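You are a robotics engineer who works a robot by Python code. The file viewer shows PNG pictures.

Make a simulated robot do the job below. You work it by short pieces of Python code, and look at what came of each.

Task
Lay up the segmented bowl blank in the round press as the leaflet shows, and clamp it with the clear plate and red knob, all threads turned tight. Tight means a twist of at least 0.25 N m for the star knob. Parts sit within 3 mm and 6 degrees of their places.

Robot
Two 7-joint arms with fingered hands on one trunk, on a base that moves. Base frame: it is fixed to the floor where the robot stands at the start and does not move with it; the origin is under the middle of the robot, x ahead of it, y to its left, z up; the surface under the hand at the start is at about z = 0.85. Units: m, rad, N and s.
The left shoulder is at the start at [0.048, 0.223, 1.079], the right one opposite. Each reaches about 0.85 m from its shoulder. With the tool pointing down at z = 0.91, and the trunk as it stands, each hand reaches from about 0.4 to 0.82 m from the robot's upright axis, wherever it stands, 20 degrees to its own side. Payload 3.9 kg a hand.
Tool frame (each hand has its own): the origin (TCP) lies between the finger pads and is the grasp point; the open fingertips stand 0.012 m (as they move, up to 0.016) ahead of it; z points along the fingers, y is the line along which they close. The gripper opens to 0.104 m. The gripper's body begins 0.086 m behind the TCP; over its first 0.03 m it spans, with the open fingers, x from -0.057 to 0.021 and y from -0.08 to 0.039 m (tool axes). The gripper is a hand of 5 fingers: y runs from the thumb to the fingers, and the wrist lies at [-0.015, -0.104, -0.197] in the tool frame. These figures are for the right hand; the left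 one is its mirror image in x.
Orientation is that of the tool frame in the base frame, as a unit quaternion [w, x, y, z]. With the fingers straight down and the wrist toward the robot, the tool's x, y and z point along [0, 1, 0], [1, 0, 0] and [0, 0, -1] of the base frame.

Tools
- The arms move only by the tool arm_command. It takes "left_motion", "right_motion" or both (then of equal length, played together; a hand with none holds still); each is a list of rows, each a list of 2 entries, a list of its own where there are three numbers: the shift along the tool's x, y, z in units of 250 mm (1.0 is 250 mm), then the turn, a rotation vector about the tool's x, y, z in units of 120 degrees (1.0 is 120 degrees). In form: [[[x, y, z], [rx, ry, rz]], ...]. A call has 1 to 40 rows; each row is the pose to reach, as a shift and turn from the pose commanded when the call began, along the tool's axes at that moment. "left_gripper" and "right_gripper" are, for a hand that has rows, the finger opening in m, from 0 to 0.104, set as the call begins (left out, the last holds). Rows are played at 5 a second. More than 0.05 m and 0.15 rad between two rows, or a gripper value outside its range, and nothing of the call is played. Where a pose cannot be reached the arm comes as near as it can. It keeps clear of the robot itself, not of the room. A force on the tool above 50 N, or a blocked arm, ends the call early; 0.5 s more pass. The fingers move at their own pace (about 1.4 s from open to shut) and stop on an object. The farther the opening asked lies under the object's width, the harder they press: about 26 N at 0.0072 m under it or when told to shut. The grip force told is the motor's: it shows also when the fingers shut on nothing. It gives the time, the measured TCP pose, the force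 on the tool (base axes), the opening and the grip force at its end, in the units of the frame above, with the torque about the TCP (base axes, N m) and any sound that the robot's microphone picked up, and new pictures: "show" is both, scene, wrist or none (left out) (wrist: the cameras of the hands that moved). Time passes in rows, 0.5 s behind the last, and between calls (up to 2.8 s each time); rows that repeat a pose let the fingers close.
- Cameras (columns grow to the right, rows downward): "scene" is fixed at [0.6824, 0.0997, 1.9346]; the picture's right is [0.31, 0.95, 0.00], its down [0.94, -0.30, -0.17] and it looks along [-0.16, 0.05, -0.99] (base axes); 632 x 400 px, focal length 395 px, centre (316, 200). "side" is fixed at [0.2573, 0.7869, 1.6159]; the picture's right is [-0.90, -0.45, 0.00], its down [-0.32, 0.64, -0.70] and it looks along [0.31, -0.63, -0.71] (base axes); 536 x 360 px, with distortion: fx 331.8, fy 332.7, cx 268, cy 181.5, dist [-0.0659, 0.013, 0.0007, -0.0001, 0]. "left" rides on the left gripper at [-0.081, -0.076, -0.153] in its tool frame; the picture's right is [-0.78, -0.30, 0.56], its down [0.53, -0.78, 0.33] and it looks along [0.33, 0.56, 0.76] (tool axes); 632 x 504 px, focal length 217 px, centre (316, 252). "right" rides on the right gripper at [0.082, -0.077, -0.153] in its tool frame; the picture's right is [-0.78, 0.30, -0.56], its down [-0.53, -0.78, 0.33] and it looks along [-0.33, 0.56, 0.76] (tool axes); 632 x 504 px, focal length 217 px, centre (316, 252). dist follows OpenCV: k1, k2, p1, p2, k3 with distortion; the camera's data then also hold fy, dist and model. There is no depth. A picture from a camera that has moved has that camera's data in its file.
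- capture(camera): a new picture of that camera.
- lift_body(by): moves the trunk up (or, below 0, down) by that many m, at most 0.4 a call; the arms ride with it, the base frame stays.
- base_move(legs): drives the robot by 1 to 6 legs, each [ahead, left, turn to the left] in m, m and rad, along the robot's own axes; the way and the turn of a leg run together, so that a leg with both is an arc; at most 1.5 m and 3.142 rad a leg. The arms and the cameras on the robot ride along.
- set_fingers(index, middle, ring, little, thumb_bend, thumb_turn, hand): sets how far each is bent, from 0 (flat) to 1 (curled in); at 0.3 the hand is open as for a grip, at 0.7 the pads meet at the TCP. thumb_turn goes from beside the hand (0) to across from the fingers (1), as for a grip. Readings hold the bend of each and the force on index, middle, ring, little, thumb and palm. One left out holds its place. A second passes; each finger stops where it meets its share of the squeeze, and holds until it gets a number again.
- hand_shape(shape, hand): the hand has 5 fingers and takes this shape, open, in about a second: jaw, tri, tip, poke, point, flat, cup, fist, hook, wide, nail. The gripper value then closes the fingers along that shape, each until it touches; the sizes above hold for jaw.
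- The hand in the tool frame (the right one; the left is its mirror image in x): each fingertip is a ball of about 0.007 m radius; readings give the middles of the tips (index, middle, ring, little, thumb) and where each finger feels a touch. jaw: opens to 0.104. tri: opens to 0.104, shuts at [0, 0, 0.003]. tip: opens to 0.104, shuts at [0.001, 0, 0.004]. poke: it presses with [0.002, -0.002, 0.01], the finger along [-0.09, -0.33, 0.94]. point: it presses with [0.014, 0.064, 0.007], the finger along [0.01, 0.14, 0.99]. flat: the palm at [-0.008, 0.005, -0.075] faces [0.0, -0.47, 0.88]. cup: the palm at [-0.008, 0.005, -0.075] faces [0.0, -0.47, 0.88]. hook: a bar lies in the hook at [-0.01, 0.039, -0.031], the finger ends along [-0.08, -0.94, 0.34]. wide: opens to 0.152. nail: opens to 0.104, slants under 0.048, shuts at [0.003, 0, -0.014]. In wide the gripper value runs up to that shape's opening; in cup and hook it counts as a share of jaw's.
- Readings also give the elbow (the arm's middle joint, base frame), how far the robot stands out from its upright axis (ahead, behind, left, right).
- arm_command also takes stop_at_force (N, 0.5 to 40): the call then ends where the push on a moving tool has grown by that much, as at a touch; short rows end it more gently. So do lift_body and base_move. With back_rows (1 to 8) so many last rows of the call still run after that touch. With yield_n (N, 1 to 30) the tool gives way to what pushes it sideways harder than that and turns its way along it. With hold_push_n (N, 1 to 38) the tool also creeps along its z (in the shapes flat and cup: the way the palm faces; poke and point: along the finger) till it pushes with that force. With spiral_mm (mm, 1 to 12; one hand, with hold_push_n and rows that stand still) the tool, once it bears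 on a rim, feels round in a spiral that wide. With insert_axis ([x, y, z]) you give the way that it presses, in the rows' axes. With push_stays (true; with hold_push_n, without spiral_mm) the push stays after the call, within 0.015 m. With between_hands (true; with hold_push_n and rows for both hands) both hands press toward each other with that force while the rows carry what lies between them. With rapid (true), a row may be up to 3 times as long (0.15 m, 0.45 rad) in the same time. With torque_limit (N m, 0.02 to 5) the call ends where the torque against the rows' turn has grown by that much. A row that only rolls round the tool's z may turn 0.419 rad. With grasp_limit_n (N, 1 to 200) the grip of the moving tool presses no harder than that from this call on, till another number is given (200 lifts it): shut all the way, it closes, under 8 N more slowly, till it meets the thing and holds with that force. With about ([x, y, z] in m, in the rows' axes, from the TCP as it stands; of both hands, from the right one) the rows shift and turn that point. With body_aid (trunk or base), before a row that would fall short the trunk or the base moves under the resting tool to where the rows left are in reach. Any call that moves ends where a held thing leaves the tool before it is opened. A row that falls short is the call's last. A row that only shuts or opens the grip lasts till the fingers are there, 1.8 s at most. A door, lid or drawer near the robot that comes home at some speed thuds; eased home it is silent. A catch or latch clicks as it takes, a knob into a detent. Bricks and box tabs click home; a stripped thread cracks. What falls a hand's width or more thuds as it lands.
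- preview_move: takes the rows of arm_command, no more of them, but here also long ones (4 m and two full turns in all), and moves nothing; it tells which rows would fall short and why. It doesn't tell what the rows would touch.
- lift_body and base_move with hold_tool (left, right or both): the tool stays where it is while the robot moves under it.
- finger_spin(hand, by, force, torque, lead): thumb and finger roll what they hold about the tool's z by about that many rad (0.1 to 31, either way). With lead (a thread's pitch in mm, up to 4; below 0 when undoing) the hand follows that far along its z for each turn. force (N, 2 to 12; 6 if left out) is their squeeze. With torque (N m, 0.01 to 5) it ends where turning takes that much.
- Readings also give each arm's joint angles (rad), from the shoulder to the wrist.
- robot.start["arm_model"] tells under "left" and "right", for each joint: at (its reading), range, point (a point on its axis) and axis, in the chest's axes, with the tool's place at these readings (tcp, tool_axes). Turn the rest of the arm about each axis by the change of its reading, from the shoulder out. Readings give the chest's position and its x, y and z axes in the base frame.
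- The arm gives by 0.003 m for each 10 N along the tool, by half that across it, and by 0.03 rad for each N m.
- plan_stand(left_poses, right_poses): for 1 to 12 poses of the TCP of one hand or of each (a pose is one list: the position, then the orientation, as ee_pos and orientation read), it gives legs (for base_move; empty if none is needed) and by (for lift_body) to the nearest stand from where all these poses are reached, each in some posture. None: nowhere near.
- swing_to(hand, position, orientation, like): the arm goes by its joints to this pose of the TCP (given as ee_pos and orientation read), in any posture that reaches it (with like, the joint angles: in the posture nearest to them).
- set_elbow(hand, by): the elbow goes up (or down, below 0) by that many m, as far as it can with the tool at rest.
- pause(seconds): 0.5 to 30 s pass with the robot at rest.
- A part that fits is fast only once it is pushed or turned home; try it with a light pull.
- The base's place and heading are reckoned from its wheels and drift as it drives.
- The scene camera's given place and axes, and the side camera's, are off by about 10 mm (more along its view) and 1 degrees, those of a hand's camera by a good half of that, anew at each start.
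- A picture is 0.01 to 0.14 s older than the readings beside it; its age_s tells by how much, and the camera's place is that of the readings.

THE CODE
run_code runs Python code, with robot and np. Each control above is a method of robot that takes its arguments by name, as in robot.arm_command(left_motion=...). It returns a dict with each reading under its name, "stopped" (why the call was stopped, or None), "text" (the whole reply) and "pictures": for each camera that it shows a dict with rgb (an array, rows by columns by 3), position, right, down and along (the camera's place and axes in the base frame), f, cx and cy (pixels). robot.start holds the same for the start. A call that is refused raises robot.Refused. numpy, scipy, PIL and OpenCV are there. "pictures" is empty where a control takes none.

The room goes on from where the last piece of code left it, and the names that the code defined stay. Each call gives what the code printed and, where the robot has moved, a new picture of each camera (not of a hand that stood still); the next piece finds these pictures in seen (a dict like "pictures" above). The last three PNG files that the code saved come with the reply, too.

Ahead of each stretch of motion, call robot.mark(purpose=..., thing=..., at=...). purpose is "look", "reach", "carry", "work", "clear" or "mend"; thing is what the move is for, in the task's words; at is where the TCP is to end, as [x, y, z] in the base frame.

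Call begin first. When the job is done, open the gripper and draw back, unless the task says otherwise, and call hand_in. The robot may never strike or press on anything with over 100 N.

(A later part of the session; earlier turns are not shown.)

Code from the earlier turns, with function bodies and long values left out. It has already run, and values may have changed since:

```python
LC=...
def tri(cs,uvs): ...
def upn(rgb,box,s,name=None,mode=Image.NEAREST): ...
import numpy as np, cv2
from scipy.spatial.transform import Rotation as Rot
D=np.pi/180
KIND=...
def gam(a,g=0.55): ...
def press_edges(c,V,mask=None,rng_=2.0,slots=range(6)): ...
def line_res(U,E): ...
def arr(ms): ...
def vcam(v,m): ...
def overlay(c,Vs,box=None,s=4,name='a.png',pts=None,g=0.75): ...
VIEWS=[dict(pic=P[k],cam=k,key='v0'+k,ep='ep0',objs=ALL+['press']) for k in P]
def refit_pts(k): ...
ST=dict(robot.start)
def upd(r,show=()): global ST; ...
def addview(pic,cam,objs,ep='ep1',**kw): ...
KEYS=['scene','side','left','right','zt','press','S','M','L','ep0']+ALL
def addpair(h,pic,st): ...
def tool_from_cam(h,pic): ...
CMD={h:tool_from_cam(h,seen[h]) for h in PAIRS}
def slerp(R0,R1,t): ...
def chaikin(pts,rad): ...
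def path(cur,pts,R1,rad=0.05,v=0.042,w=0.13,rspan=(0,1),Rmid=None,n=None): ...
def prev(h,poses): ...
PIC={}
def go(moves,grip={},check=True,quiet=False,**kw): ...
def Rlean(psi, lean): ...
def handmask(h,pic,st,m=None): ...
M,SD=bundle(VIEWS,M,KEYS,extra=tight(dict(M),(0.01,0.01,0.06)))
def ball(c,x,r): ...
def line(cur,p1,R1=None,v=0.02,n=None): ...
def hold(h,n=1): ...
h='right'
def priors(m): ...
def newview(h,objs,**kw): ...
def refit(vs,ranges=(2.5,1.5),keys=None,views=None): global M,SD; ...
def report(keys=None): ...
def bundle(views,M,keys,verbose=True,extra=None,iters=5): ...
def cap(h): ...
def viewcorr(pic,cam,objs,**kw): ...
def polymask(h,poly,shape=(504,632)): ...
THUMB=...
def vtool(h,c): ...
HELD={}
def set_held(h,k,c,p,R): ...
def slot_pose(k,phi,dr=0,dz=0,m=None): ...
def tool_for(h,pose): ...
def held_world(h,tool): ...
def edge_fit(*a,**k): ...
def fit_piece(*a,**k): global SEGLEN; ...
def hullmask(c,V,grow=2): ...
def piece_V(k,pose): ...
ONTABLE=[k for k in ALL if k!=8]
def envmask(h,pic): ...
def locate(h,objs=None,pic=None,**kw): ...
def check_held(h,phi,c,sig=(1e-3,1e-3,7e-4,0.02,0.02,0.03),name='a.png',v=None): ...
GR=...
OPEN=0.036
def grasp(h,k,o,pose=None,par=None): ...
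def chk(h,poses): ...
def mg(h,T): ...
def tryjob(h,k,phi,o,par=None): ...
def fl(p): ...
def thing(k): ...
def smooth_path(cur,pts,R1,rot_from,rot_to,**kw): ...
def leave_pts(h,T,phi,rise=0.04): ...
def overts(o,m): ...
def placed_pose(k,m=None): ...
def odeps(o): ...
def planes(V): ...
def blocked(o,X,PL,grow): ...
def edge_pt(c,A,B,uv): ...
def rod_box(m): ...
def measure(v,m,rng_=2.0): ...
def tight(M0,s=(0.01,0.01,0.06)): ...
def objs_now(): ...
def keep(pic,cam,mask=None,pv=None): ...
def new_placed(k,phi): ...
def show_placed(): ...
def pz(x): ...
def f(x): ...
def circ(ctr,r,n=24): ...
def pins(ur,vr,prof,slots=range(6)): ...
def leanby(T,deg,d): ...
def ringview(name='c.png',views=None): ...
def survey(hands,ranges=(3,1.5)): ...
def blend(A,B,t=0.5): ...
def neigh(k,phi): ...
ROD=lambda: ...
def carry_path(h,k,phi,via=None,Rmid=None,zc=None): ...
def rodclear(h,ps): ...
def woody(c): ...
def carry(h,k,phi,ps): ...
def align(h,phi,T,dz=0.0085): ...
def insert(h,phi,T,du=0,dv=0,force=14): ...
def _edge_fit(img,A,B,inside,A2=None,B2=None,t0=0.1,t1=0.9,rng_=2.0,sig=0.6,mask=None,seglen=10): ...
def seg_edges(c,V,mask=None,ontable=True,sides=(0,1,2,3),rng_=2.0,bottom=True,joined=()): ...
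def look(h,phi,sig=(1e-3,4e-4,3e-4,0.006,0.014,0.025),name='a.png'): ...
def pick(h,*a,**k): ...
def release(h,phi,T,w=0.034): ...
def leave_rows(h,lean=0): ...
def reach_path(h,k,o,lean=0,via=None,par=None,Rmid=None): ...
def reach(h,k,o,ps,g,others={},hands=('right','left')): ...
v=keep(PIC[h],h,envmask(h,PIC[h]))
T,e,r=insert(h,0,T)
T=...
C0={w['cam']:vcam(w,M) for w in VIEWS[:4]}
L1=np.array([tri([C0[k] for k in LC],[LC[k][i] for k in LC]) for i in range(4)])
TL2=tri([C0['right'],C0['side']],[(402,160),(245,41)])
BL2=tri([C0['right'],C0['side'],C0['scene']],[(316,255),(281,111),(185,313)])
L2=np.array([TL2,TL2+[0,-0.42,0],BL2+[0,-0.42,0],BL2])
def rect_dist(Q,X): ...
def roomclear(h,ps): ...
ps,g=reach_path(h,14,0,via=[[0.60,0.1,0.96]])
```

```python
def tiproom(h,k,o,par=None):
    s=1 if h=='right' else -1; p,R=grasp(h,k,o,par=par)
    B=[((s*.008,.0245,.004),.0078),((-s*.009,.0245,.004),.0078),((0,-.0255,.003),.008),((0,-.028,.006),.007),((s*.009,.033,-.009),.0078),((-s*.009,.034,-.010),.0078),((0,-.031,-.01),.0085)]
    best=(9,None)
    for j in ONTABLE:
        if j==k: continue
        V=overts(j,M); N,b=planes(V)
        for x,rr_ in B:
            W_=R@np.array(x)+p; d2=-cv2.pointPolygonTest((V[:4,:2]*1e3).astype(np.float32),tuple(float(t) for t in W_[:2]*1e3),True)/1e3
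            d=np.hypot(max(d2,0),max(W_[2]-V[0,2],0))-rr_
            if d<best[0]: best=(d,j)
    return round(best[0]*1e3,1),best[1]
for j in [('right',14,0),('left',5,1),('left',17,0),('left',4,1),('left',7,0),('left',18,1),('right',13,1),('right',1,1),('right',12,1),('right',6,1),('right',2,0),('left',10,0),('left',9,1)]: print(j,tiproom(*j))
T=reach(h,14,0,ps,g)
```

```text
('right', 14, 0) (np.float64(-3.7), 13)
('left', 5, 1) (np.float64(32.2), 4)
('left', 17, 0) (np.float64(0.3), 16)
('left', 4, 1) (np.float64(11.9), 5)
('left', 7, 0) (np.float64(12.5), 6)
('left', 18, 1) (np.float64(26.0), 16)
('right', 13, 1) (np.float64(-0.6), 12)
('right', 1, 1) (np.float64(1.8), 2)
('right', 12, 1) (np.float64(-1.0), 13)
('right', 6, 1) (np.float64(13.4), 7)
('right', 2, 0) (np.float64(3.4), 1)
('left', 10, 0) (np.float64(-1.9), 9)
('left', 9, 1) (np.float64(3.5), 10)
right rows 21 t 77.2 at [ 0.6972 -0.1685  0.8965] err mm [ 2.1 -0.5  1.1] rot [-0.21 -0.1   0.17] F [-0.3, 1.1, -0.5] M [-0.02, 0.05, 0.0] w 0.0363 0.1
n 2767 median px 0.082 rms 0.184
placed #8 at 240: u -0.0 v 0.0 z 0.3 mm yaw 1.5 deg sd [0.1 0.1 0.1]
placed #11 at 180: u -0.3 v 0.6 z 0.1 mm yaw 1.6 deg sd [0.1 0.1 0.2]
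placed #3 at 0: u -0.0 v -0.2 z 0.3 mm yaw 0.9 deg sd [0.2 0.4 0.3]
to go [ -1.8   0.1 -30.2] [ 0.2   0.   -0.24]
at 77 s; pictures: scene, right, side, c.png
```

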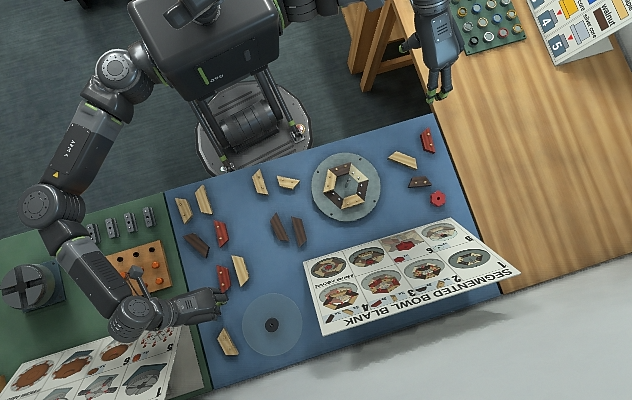

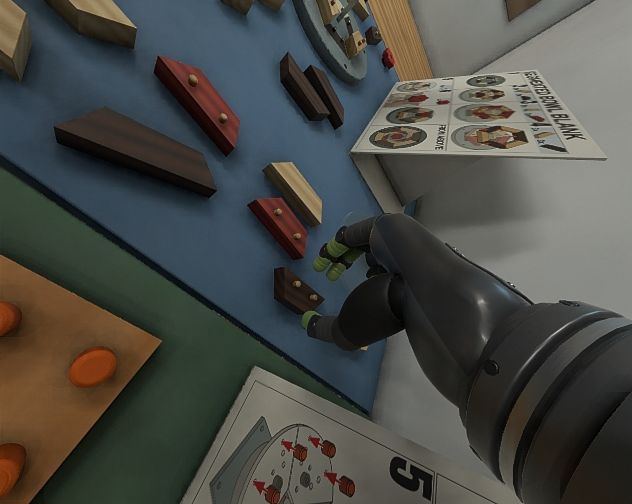

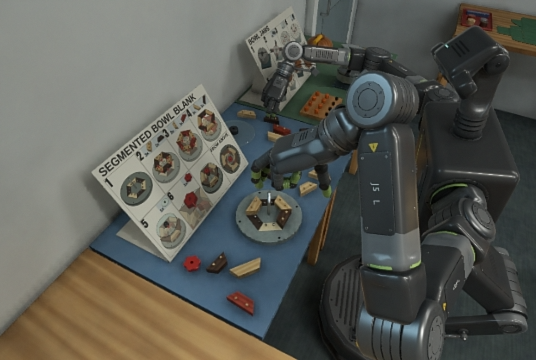

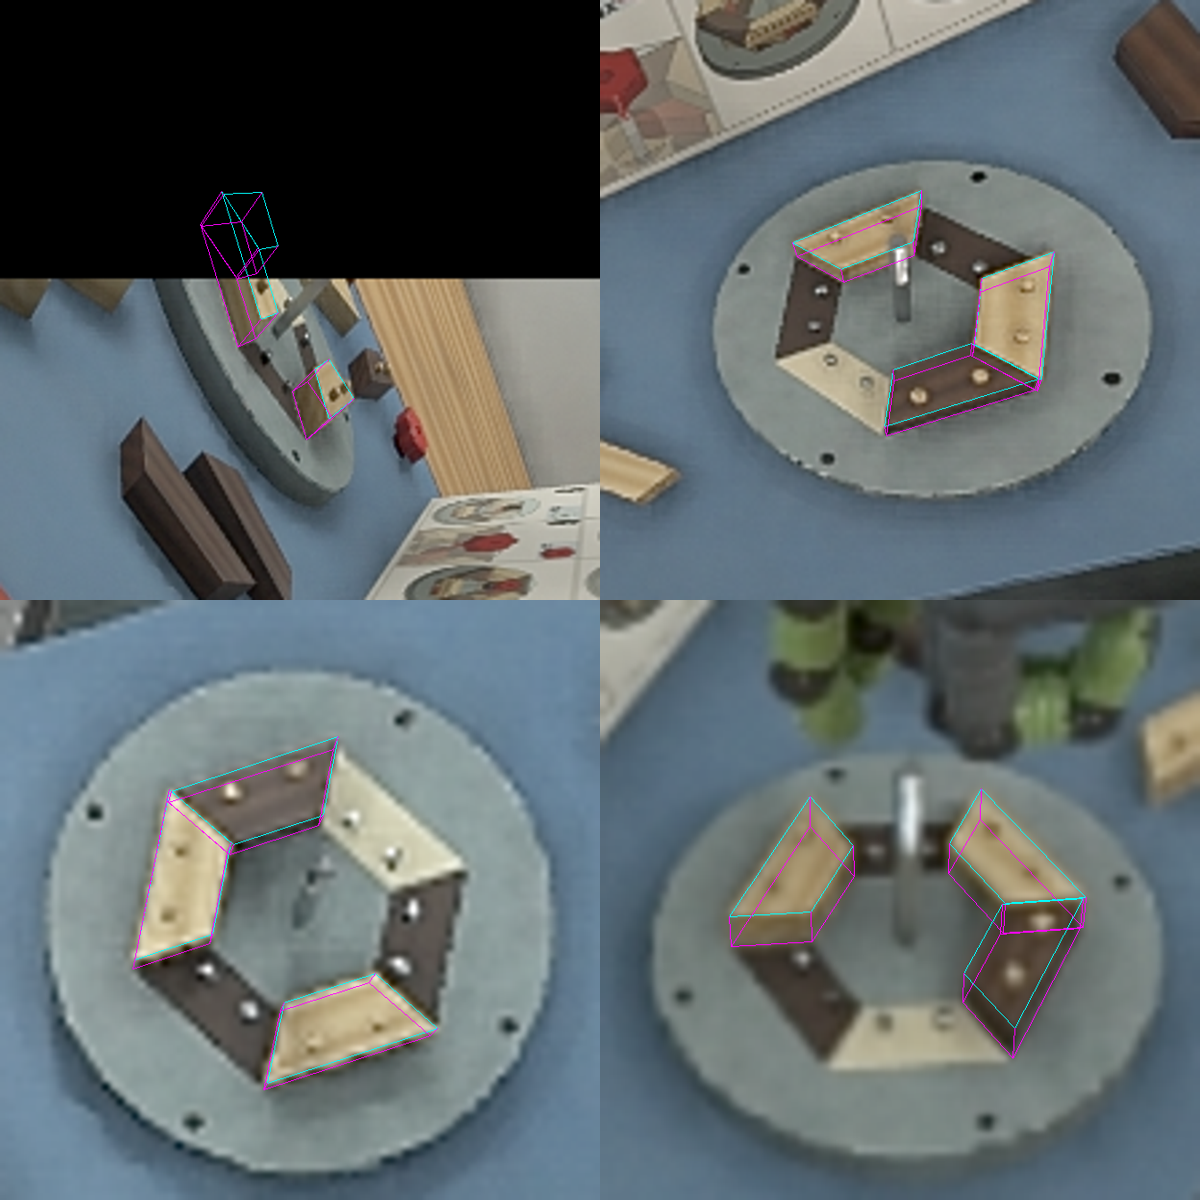

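```python
def placeclear(h,k,phi,o,par):
    old=HELD.get(h); HELD[h]=None
    c_=min(rodclear(h,[grasp(h,k,o,slot_pose(k,phi,0,z),par) for z in (0.015,0.008,0)])); HELD[h]=old; return c_
for par in [(-2,14,-0.004),(-2,14,0.0),(-2,14,0.002),(-2,16,0.002),(-3,16,0.003),(-3,18,0.004),(-3,18,0.005)]:
    print(par,tiproom(h,14,0,par),placeclear(h,14,60,0,par),round(grasp(h,14,0,par=par)[0][2]-M['zt'][0],4))
```

```text
(-2, 14, -0.004) (np.float64(-3.7), 13) 6 0.0161
(-2, 14, 0.0) (np.float64(-1.9), 13) 5 0.0161
(-2, 14, 0.002) (np.float64(-0.4), 13) 3 0.0161
(-2, 16, 0.002) (np.float64(-0.7), 13) 4 0.0163
(-3, 16, 0.003) (np.float64(0.0), 13) 4 0.0167
(-3, 18, 0.004) (np.float64(0.6), 13) 4 0.0169
(-3, 18, 0.005) (np.float64(1.5), 13) 4 0.0169
at 77 s; pictures: none, as the robot has not moved
```

```python
_grasp=grasp
def grasp(h,k,o,pose=None,par=None):
    par=par or PAR.get(k) or GR[KIND[k][0],o]
    t,R=_grasp(h,k,o,pose,par[:3])
    if len(par)>3 and pose is None: d=R[:,1].copy(); d[2]=0; t=t+d*par[3]
    return t,R
PAR={14:(-3,16,0.005,-0.0012)}
print(tiproom(h,14,0),placeclear(h,14,60,0,PAR[14]))
pick(h,14,0,T)
ps=carry_path(h,14,60,via=[[0.60,0.10,0.96],[0.60,0.27,0.965]]); print(rodclear(h,ps),roomclear(h,ps),prev(h,ps))
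print('final clearance',rodclear(h,[tool_for(h,slot_pose(14,60,0,z)) for z in (0.015,0.008,0)]))
```

```text
(np.float64(2.0), 13) 2
right rows 6 t 79.2 at [ 0.704  -0.1683  0.8677] err mm [-0.2  0.1  0.6] rot [0.32 0.02 0.15] F [0.5, 0.6, -0.3] M [0.04, 0.01, -0.02] w 0.0363 0.0
cam fit n 131 press 5 med px 0.08 corr [ 0.7 -0.5  1.1  1.8 -1.5  1.2] sd [0.13 0.11 0.09]
grasp error mm (tool) [-0.3  1.5 -0.3]
  >> left_mean force: [0.12, 0.13, 0.02]
  >> right_mean force: [-0.17, -0.06, 0.05]
w 0.0218 [7.8, 7.4, 0.0, 0.1, 15.1, 0.0] [[0.007, 0.0144, 0.0033], [-0.0083, 0.013, 0.0035], None, None, [0.0, -0.0132, 0.0025]] F [-0.17, -0.06, 0.05]
cam fit n 124 press 5 med px 0.07 corr [ 0.  -0.4  1.6  2.  -1.7  1.3] sd [0.14 0.11 0.09]
piece fit n 26 rms px 0.26 d mm [ 1.91 -0.22 -0.03] deg [-0.44  0.72 -0.72] sd [0.15 0.24 0.19] [0.31 0.54 0.47]
held 14 origin in tool mm [ 8.   1.3 14.5]
[417, 416, 387, 346, 306, 265, 226, 187, 150, 117, 86, 65, 62, 50, 35, 14, 5, 3, 2, 2] [ 59.  43. 155.] every row is in reach
final clearance [0, 0, 0]
at 81 s; pictures: scene, right, side, b.png
```

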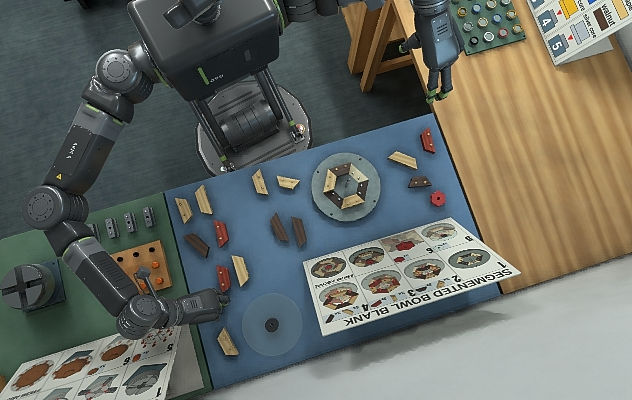

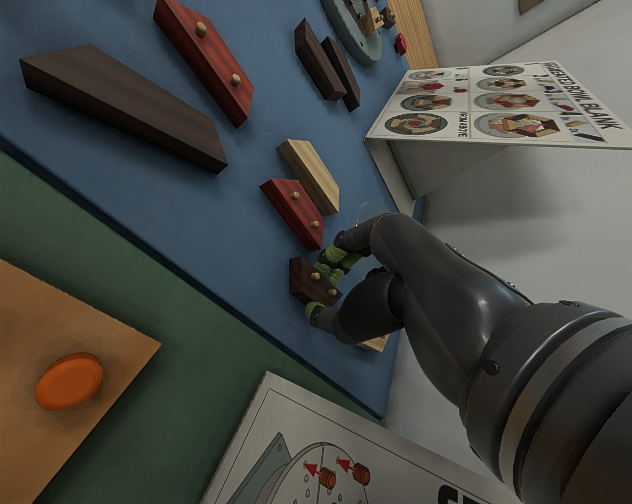

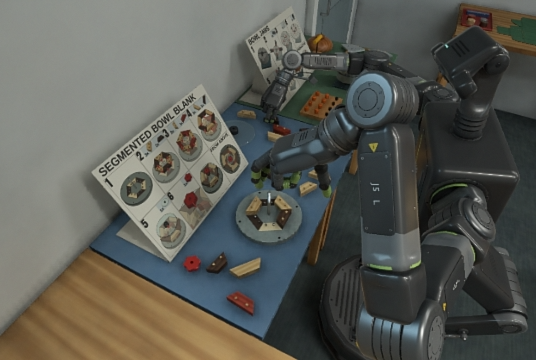

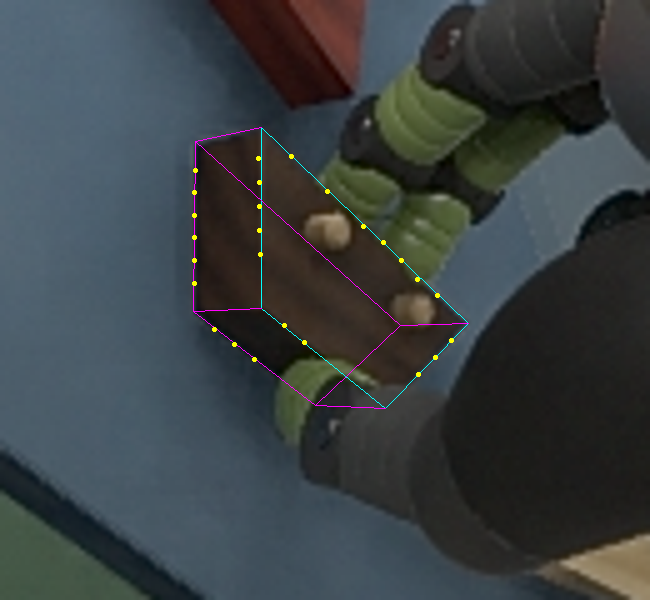

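```python
def carry_path(h,k,phi,via=None,Rmid=None,zc=None,dr=0.003):
    dz=0.021 if neigh(k,phi) else 0.015
    pA,RA=tool_for(h,slot_pose(k,phi,dr,dz)); pB,_=tool_for(h,slot_pose(k,phi,dr+0.003,dz+0.012)); pC,_=tool_for(h,slot_pose(k,phi,0.04,0.06))
    c0=CMD[h]; top=np.r_[c0[0][:2],zc or max(0.93,pC[2]-0.02)]
    ps=smooth_path(c0,[top]+[np.array(x) for x in (via or [])]+[pC,pB],RA,0.035,0.03,rad=0.045,Rmid=Rmid)
    return ps+[(pB*0.55+pA*0.45,RA),(pB*0.15+pA*0.85,RA),(pA,RA)]
ps=carry_path(h,14,60,via=[[0.60,0.10,0.96],[0.60,0.27,0.965]],dr=0.006)
T,e=carry(h,14,60,ps); print(ST['right_finger forces'],ST['right_joint angles'])
if np.abs(e[:2]).max()<0.009 and np.linalg.norm(ST['right_ft_force'])<2.5: T,e,r=align(h,60,T)
```

```text
right rows 20 t 85.8 at [0.5337 0.3011 0.9046] err mm [ 0.3  1.1 -0.6] rot [ 0.04 -0.12 -0.23] F [0.7, 0.4, 0.2] M [0.01, 0.01, -0.02] w 0.0215 15.8
cam fit n 121 press 20 med px 0.08 corr [-0.5  1.  -0.1  0.2  3.6 -0.1] sd [0.16 0.11 0.06]
piece fit n 22 rms px 0.27 d mm [-0.23 -0.59  0.06] deg [0.14 0.28 0.47] sd [0.17 0.24 0.24] [0.29 0.59 0.43]
piece vs slot (u,v,z) mm [ 6.13 -0.99 20.47] [-0.1   0.05  0.22]
held 14 origin in tool mm [ 7.4  1.  14.6]
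[7.3, 7.5, 0.1, 0.1, 14.8, 0.1] [1.817, -0.047, -1.618, 1.435, 1.105, -1.185, 0.651]
right rows 5 t 87.2 at [0.53   0.2953 0.8935] err mm [-0.2 -0.4  0.9] rot [-0.28  0.11  0.21] F [-0.6, 1.0, 0.9] M [-0.12, -0.01, -0.05] w 0.0211 15.9
[7.6, 7.6, 0.0, 0.1, 16.2, 0.1] [[0.0076, 0.0135, 0.0042], [-0.0087, 0.0128, 0.0039], None, None, [-0.0017, -0.0137, 0.003]]
cam fit n 117 press 18 med px 0.10 corr [-1.3 -0.4  0.4 -0.3  2.2  0.2] sd [0.15 0.1  0.05]
piece fit n 19 rms px 0.28 d mm [-0.29 -0.42  0.12] deg [0.11 0.47 0.46] sd [0.18 0.26 0.24] [0.29 0.61 0.42]
piece vs slot (u,v,z) mm [0.03 0.64 8.56] [-0.18  0.42  0.16]
held 14 origin in tool mm [ 7.5  0.9 14.5]
at 87 s; pictures: scene, right, side, a.png
```

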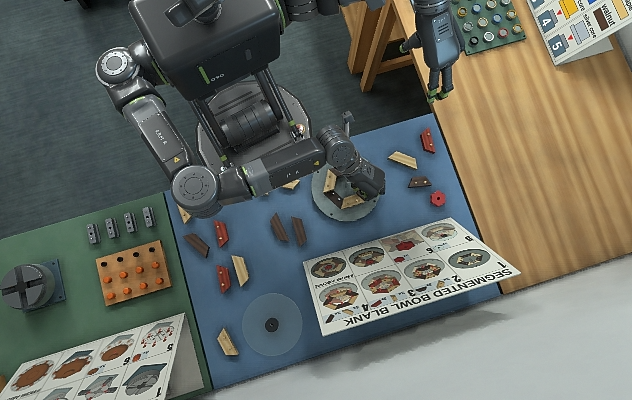

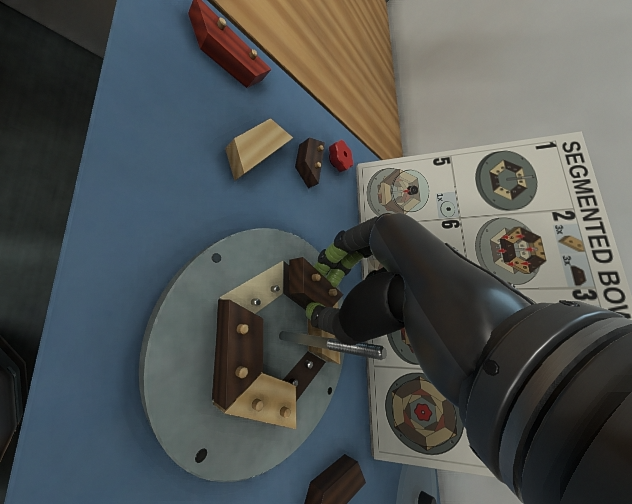

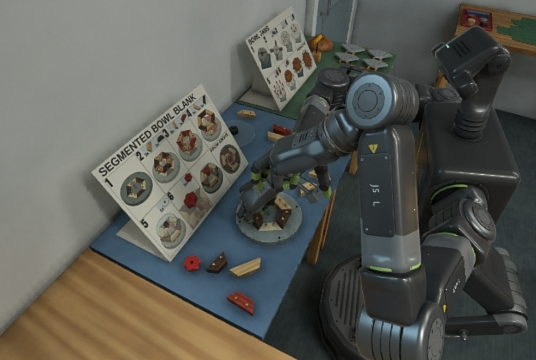

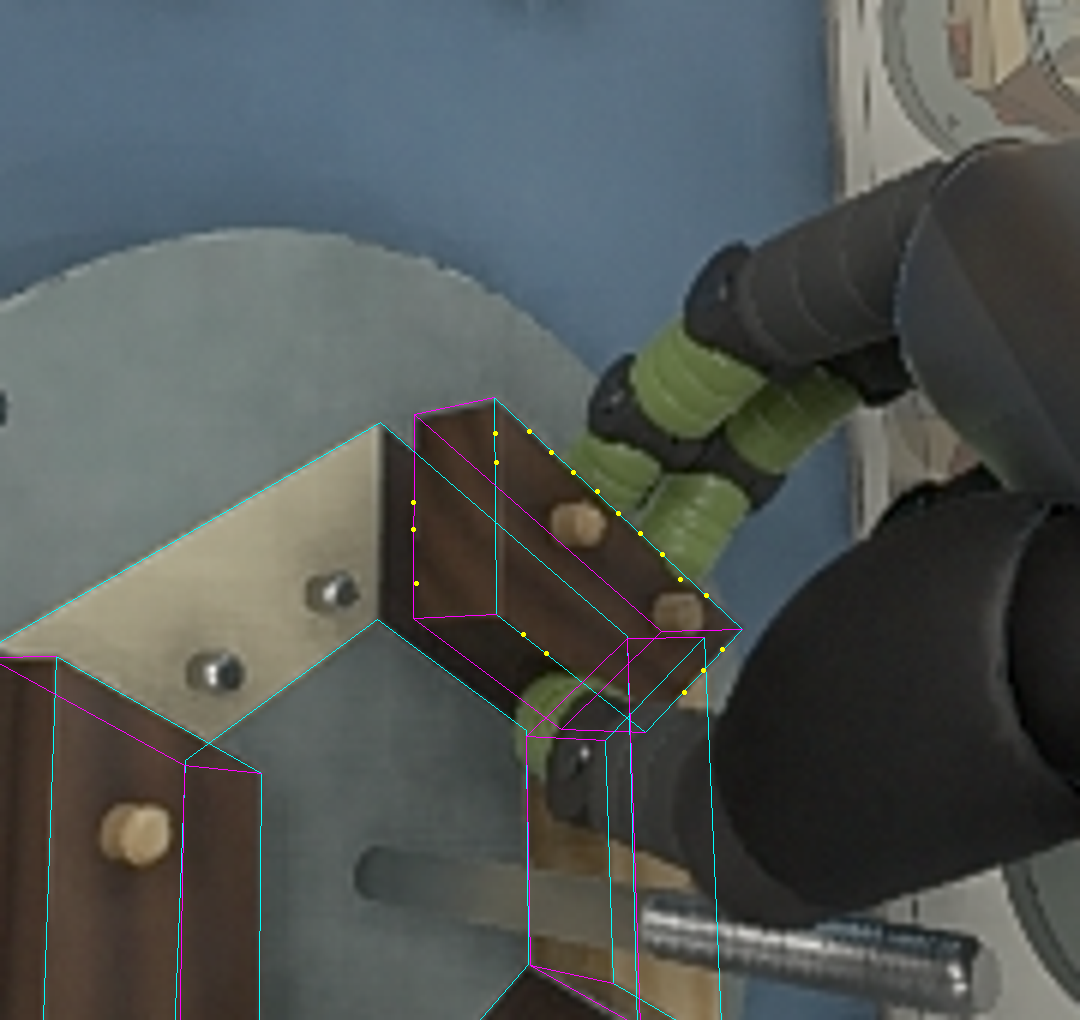

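```python
T,e,r=insert(h,60,T)
if abs(e[2])<0.0012: T=release(h,60,T)
```

```text
right rows 7 t 88.8 at [0.5307 0.2959 0.8836] err mm [0.3 0.4 0.7] rot [-0.27  0.05  0.07] F [-0.7, 3.2, 2.3] M [-0.13, -0.04, -0.11] w 0.0211 15.6
[7.6, 7.5, 0.1, 0.1, 18.5, 0.0] [[0.0083, 0.0134, 0.004], [-0.0089, 0.0128, 0.004], None, None, [-0.0018, -0.013, 0.0033]] F slot [2.4212 2.2063 2.3   ]
cam fit n 115 press 16 med px 0.09 corr [-0.5  0.1 -0.7  0.2  2.2  0.6] sd [0.13 0.1  0.04]
piece fit n 24 rms px 0.23 d mm [-0.75 -0.19  0.65] deg [-0.76  0.49 -0.31] sd [0.24 0.32 0.39] [0.49 0.74 0.46]
piece vs slot (u,v,z) mm [-0.12  0.33  0.43] [-1.02  0.18 -0.74]
held 14 origin in tool mm [ 7.5  0.4 14. ]
open 0.032 [1.1, 0.1, 0.0, 0.0, 7.8, 0.0] [[0.0128, 0.0254, 0.0116], None, None, None, [-0.002, -0.0423, -0.0239]] F [-1.0, 6.6, 0.6]
cam fit n 115 press 17 med px 0.10 corr [-1.6 -0.3 -0.2  0.2  1.6  0.2] sd [0.13 0.1  0.04]
piece fit n 21 rms px 0.13 d mm [0.06 0.74 0.17] deg [-0.44  0.03  0.04] sd [0.31 0.37 0.5 ] [0.83 0.83 0.69]
tips in piece [[24.3, 4.9, 7.6], [24.8, -13.0, 12.9], [-23.3, -2.4, 11.5]] dy 0.9
at 90 s; pictures: scene, right, side, a.png
```

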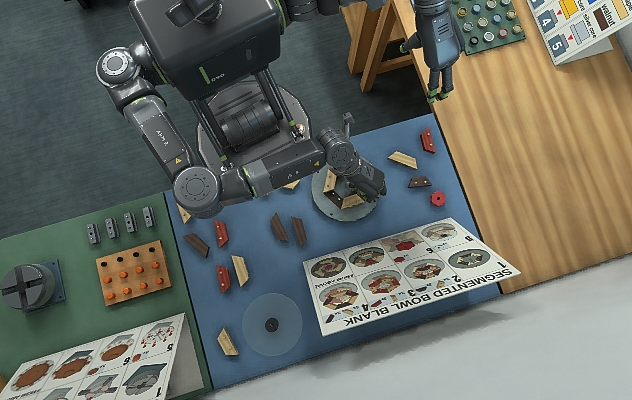

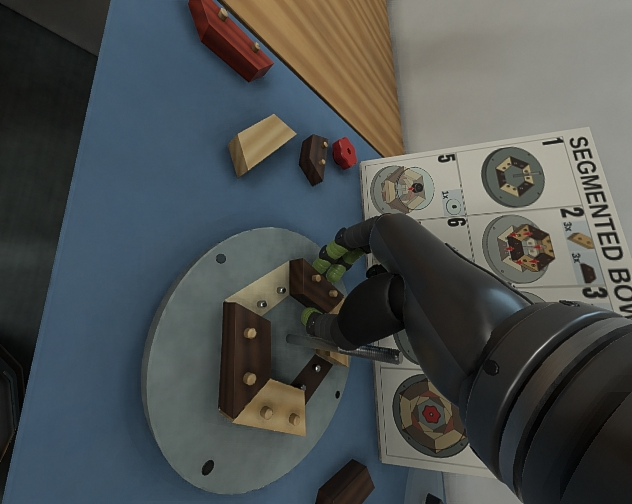

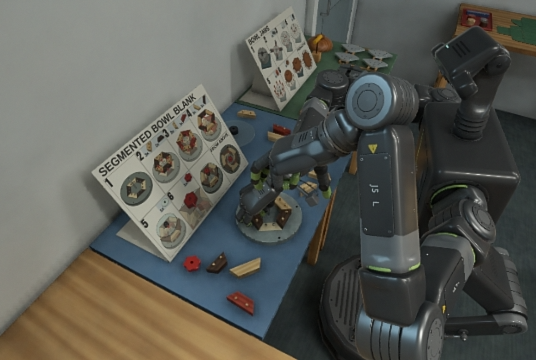

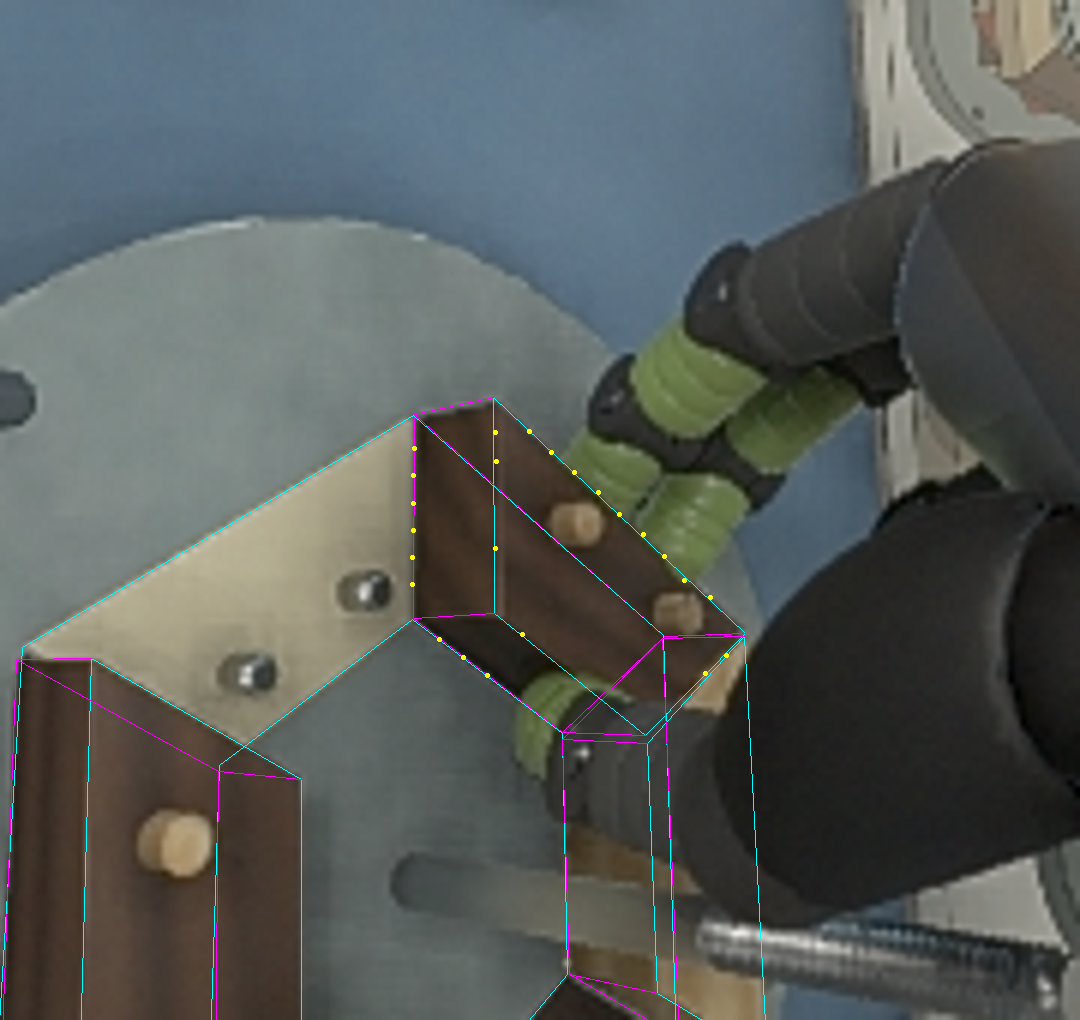

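```python
GR[('S',0)]=(-2,14,-0.004)
PAR[17]=(-2,14,-0.004,0.0012); PAR[13]=(3,0,0.004,-0.0015)
c0=CMD['right']; sp=slot_pose(14,60); u_,v_=sp[1][:,0],sp[1][:,1]
gR=grasp('right',13,1)
psR=[(c0[0]+v_*0.004+u_*0.0005+[0,0,0.0015],c0[1]),(c0[0]+v_*0.006+u_*0.001+[0,0,0.008],c0[1])]
psR+=smooth_path(psR[-1],[c0[0]+v_*0.007+u_*0.008+[0,0,0.055],np.array([0.57,0.30,0.995]),np.array([0.60,0.1,0.985]),gR[0]+[0,0,0.08],gR[0]+[0,0,0.036]],gR[1],0.07,0.02,rad=0.035)+[(gR[0]+[0,0,0.032],gR[1])]
gL=grasp('left',17,0); CMD['left']=tool_from_cam('left',cap('left'))
psL=smooth_path(CMD['left'],[gL[0]+[0,0,0.11],gL[0]+[0,0,0.04]],gL[1],0.0,0.03,rad=0.06)+[(gL[0]+[0,0,0.035],gL[1])]
psL=[CMD['left']]*(len(psR)-len(psL))+psL
print(len(psR),rodclear('right',psR),roomclear('right',psR),roomclear('left',psL+[gL]),tiproom('left',17,0))
robot.mark(purpose='reach',thing=thing(17),at=fl(gL[0]))
r=go({'right':psR,'left':psL},{'right':0.035,'left':OPEN})
vs=survey(['left','right'],(6,4,2,1.5)); report(KEYS[2:6])
h='left'; c=vcam(vs[0],M); T=vtool(h,c); g=grasp(h,17,0); print('to go',((g[0]-T[0])*1e3).round(1),(Rot.from_matrix(g[1]@T[1].T).as_rotvec()/D).round(2))
tips=np.array(ST['left_fingertips'])@T[1].T+T[0]
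overlay(c,[overts(o,M) for o in vs[0]['E']]+[ball(c,tips[i],0.007) for i in (0,1,4)],(230,130,560,420),4,'a.png')
```

```text
19 [4, 5, 6, 10, 31, 53, 69, 81, 106, 137, 169, 203, 240, 278, 317, 354, 360, 360, 360] [ 71.  97. 198.] [ 69. 636. 303.] (np.float64(1.5), 16)
right rows 19 t 95.4 at [ 0.6484 -0.1221  0.8952] err mm [ 0.1 -1.3 -0.8] rot [ 0.05  0.28 -0.18] F [-0.1, 0.3, 0.0] M [-0.04, 0.0, 0.02] w 0.0351 0.0
left rows 19 t 95.4 at [0.551  0.4497 0.9024] err mm [-1.1 -2.   1. ] rot [-0.07 -0.01 -0.1 ] F [0.1, 0.3, -0.8] M [-0.01, 0.03, -0.06] w 0.0369 0.1
n 3094 median px 0.084 rms 0.188
placed #8 at 240: u -0.0 v 0.1 z 0.3 mm yaw 1.5 deg sd [0.1 0.1 0.1]
placed #11 at 180: u -0.3 v 0.5 z 0.1 mm yaw 1.6 deg sd [0.1 0.1 0.1]
placed #3 at 0: u -0.1 v -0.2 z 0.2 mm yaw 0.3 deg sd [0.1 0.1 0.1]
placed #14 at 60: u 0.2 v -1.1 z 0.3 mm yaw 0.2 deg sd [0.1 0.2 0.2]
left [ 0.0031 -0.004   0.0003  0.0043  0.0012 -0.0066] [0.001  0.0008 0.001  0.0017 0.0014 0.0018]
right [-0.0025 -0.0024 -0.009  -0.0067 -0.0107  0.0049] [0.0005 0.0007 0.0007 0.0014 0.0011 0.0016]
zt [0.8503] [0.0005]
press [ 0.5055  0.2594 -0.0003  0.0178  0.0657  0.0359  0.096 ] [0.0006 0.0006 0.002  0.0001 0.0001 0.0001 0.01  ]
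[('v0scene', 107, 0.08), ('v0right', 133, 0.09), ('v0left', 158, 0.09), ('v0side', 82, 0.12), ('v4right', 159, 0.09), ('v5left', 94, 0.07), ('v6right', 225, 0.07), ('v7right', 208, 0.08), ('v8right', 198, 0.07), ('v9right', 103, 0.08), ('v10right', 201, 0.09), ('v11left', 87, 0.07), ('v12right', 207, 0.09), ('v13left', 91, 0.08), ('v14scene', 5, 0.09), ('v15side', 5, 0.21), ('v16right', 156, 0.1), ('v17left', 92, 0.09), ('v18scene', 9, 0.09), ('v19side', 10, 0.1), ('v20right', 156, 0.09), ('v21right', 161, 0.09), ('v22left', 92, 0.08), ('v23scene', 14, 0.08), ('v24side', 14, 0.13), ('v25left', 103, 0.05), ('v26right', 200, 0.11), ('v27scene', 18, 0.09), ('v28side', 6, 0.12)]
to go [ -0.3   2.4 -36.4] [-0.    0.07  0.16]
at 95 s; pictures: scene, right, left, side, c.png, a.png
```

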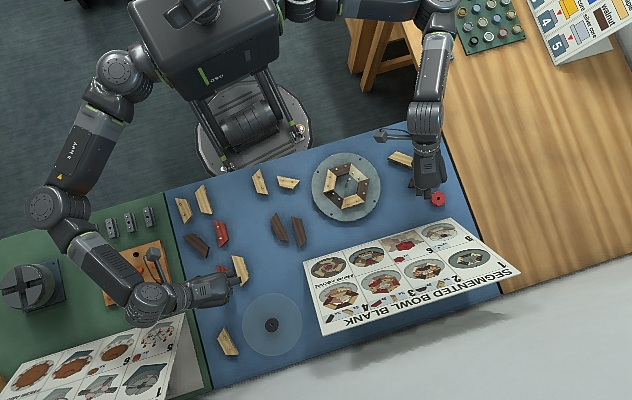

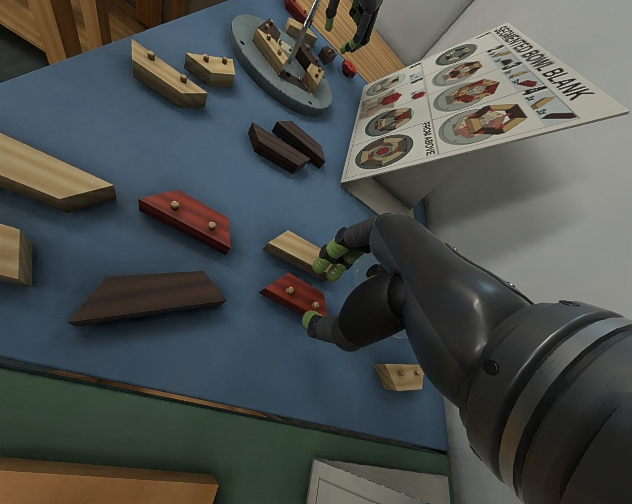

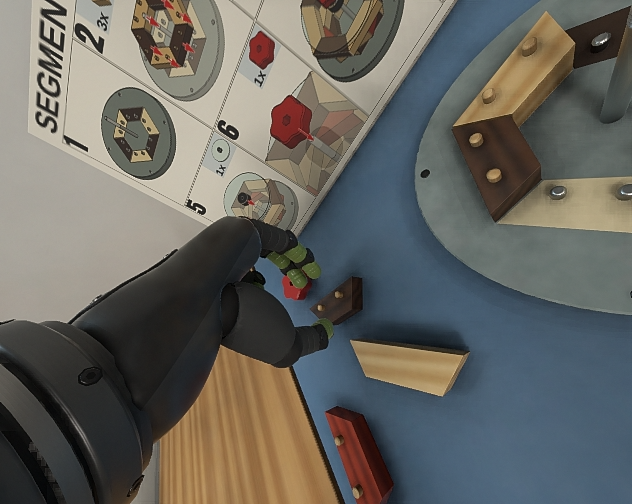

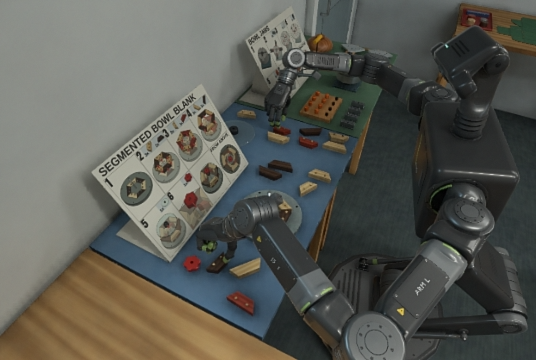

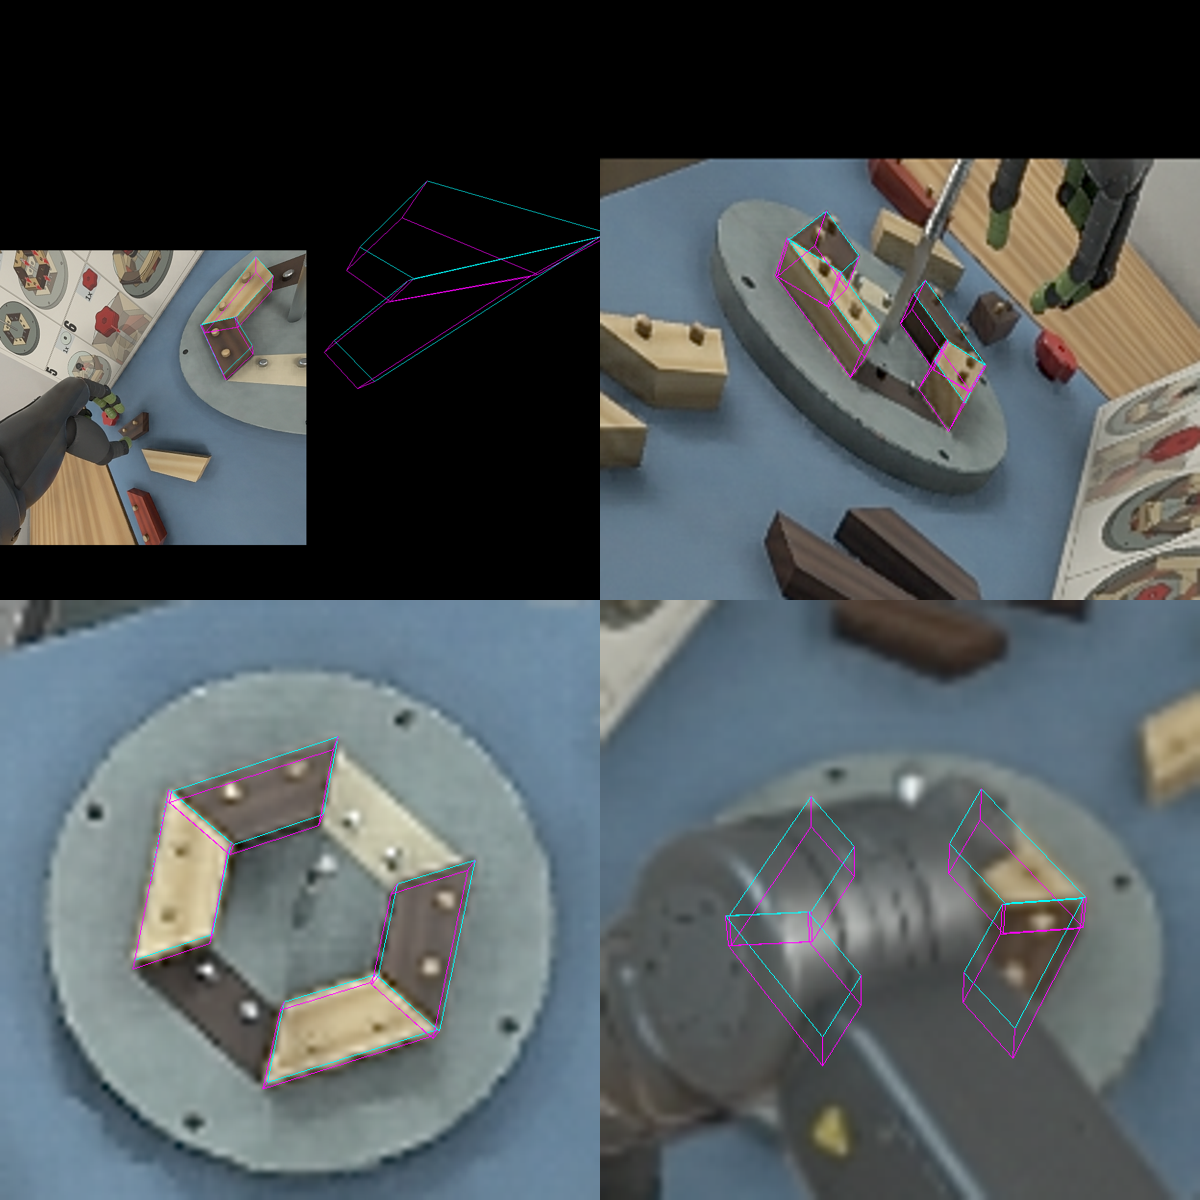

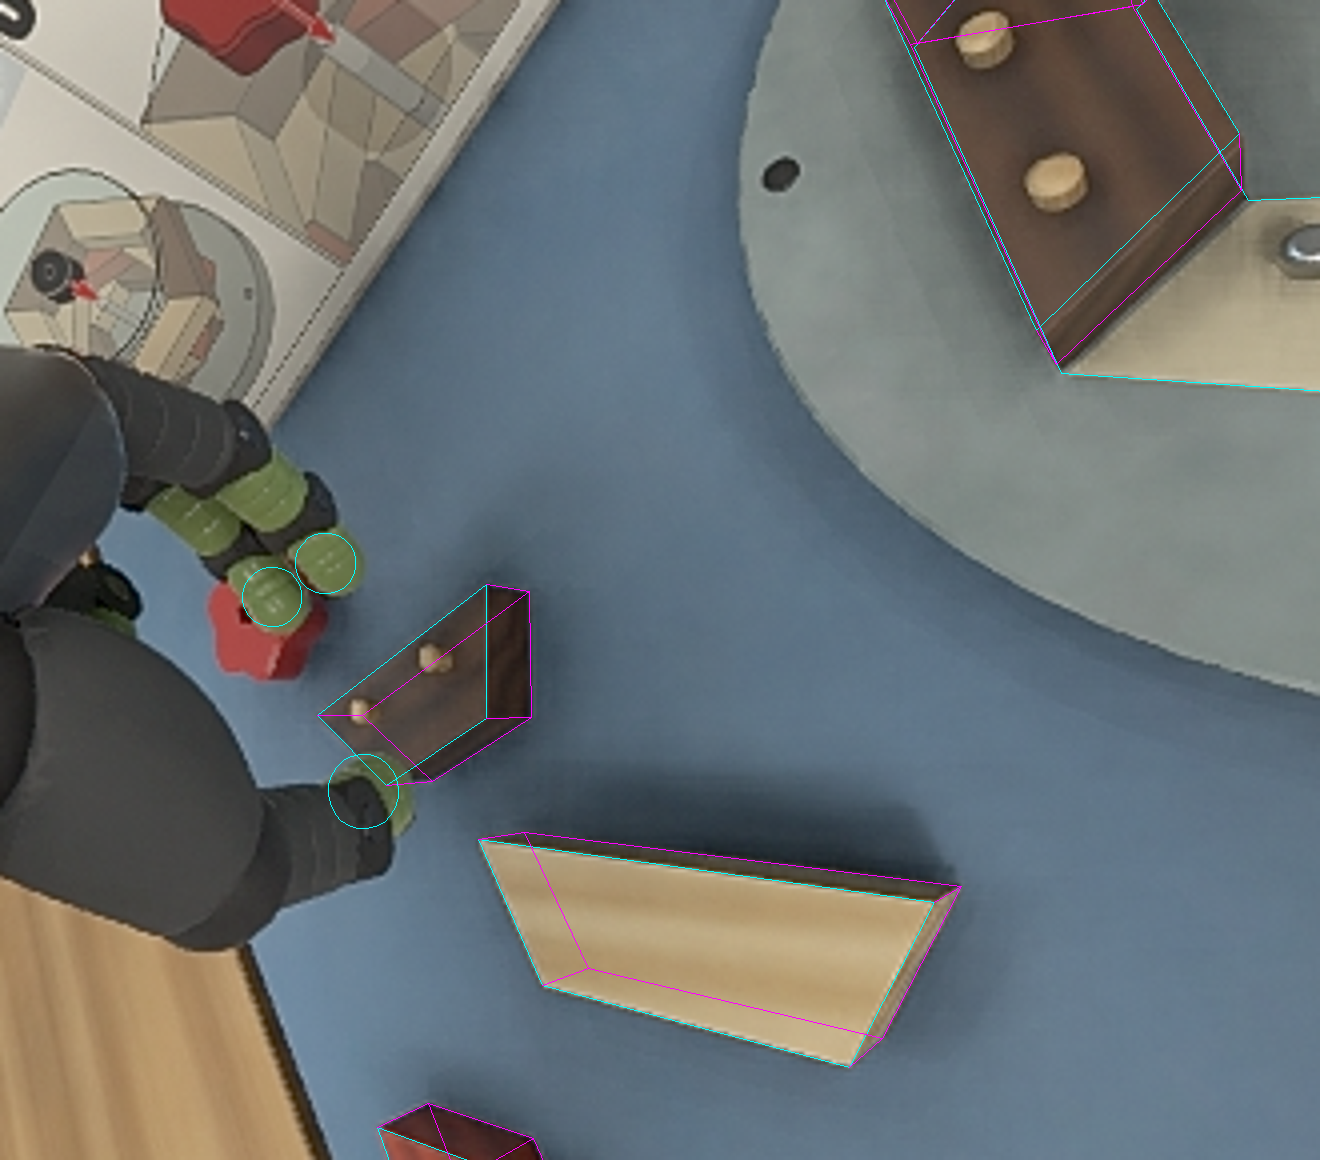

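```python
LSHIFT=np.array([3.,6.])
def handmask(h,pic,st,m=None):
    a=pic['rgb'].astype(float); R_,G_,B_=a[...,0],a[...,1],a[...,2]
    green=(G_>R_*1.08)&(G_>B_*1.45)
    mk=polymask(h,[(660,520),(470,520),(455,400),(405,335),(345,348),(322,330),(322,305),(355,275),(350,250),(345,215),(400,205),(440,235),(530,295),(660,305)])
    g=cv2.morphologyEx(green.astype(np.uint8),cv2.MORPH_OPEN,np.ones((2,2),np.uint8))
    return mk|(cv2.dilate(g,np.ones((3,3),np.uint8))>0)
pick(h,17,0,T)
ps=carry_path(h,17,300,via=[[0.585,0.34,0.965],[0.595,0.25,0.965]],dr=0.004); print(rodclear(h,ps),roomclear(h,ps),prev(h,ps))
print('final clearance',rodclear(h,[tool_for(h,slot_pose(17,300,0,z)) for z in (0.015,0.008,0)]))
a=gam(PIC[h]['rgb'],0.75).copy(); cs,_=cv2.findContours(polymask(h,THUMB).astype(np.uint8),cv2.RETR_EXTERNAL,cv2.CHAIN_APPROX_NONE); cv2.drawContours(a,cs,-1,(255,255,0),1); upn(a,(240,230,380,380),5,'a.png')
```

```text
left rows 7 t 97.4 at [0.5515 0.4522 0.8668] err mm [-0.6  0.2  0.4] rot [-0.   -0.01 -0.03] F [0.3, -0.2, 0.5] M [0.0, 0.01, -0.03] w 0.0369 0.2
cam fit n 86 press 5 med px 0.06 corr [-0.1 -1.1 -0.5  2.   0.8  1.5] sd [0.13 0.09 0.06]
grasp error mm (tool) [-0.7  0.2 -1.2]
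  >> left_mean force: [0.13, -0.27, 0.19]
  >> right_mean force: [-0.1, -0.07, -0.02]
w 0.0223 [6.9, 6.9, 0.1, 0.0, 13.8, 0.0] [[-0.009, 0.0123, 0.0035], [0.0086, 0.0121, 0.0039], None, None, [0.0002, -0.0127, 0.0016]] F [0.13, -0.27, 0.19]
cam fit n 83 press 5 med px 0.07 corr [ 0.1 -1.  -0.3  1.9  0.8  1.6] sd [0.15 0.09 0.07]
piece fit n 15 rms px 0.19 d mm [ 0.8  -0.01 -0.  ] deg [0.01 0.17 0.05] sd [0.21 0.24 0.2 ] [0.44 0.76 0.64]
held 17 origin in tool mm [ 1.9 -1.4 17.6]
[92, 108, 120, 119, 97, 79, 69, 53, 40, 37, 20, 14, 12, 11, 11] [ 74. 420. 271.] every row is in reach
final clearance [7, 7, 7]
at 99 s; pictures: scene, left, side, b.png, a.png
```

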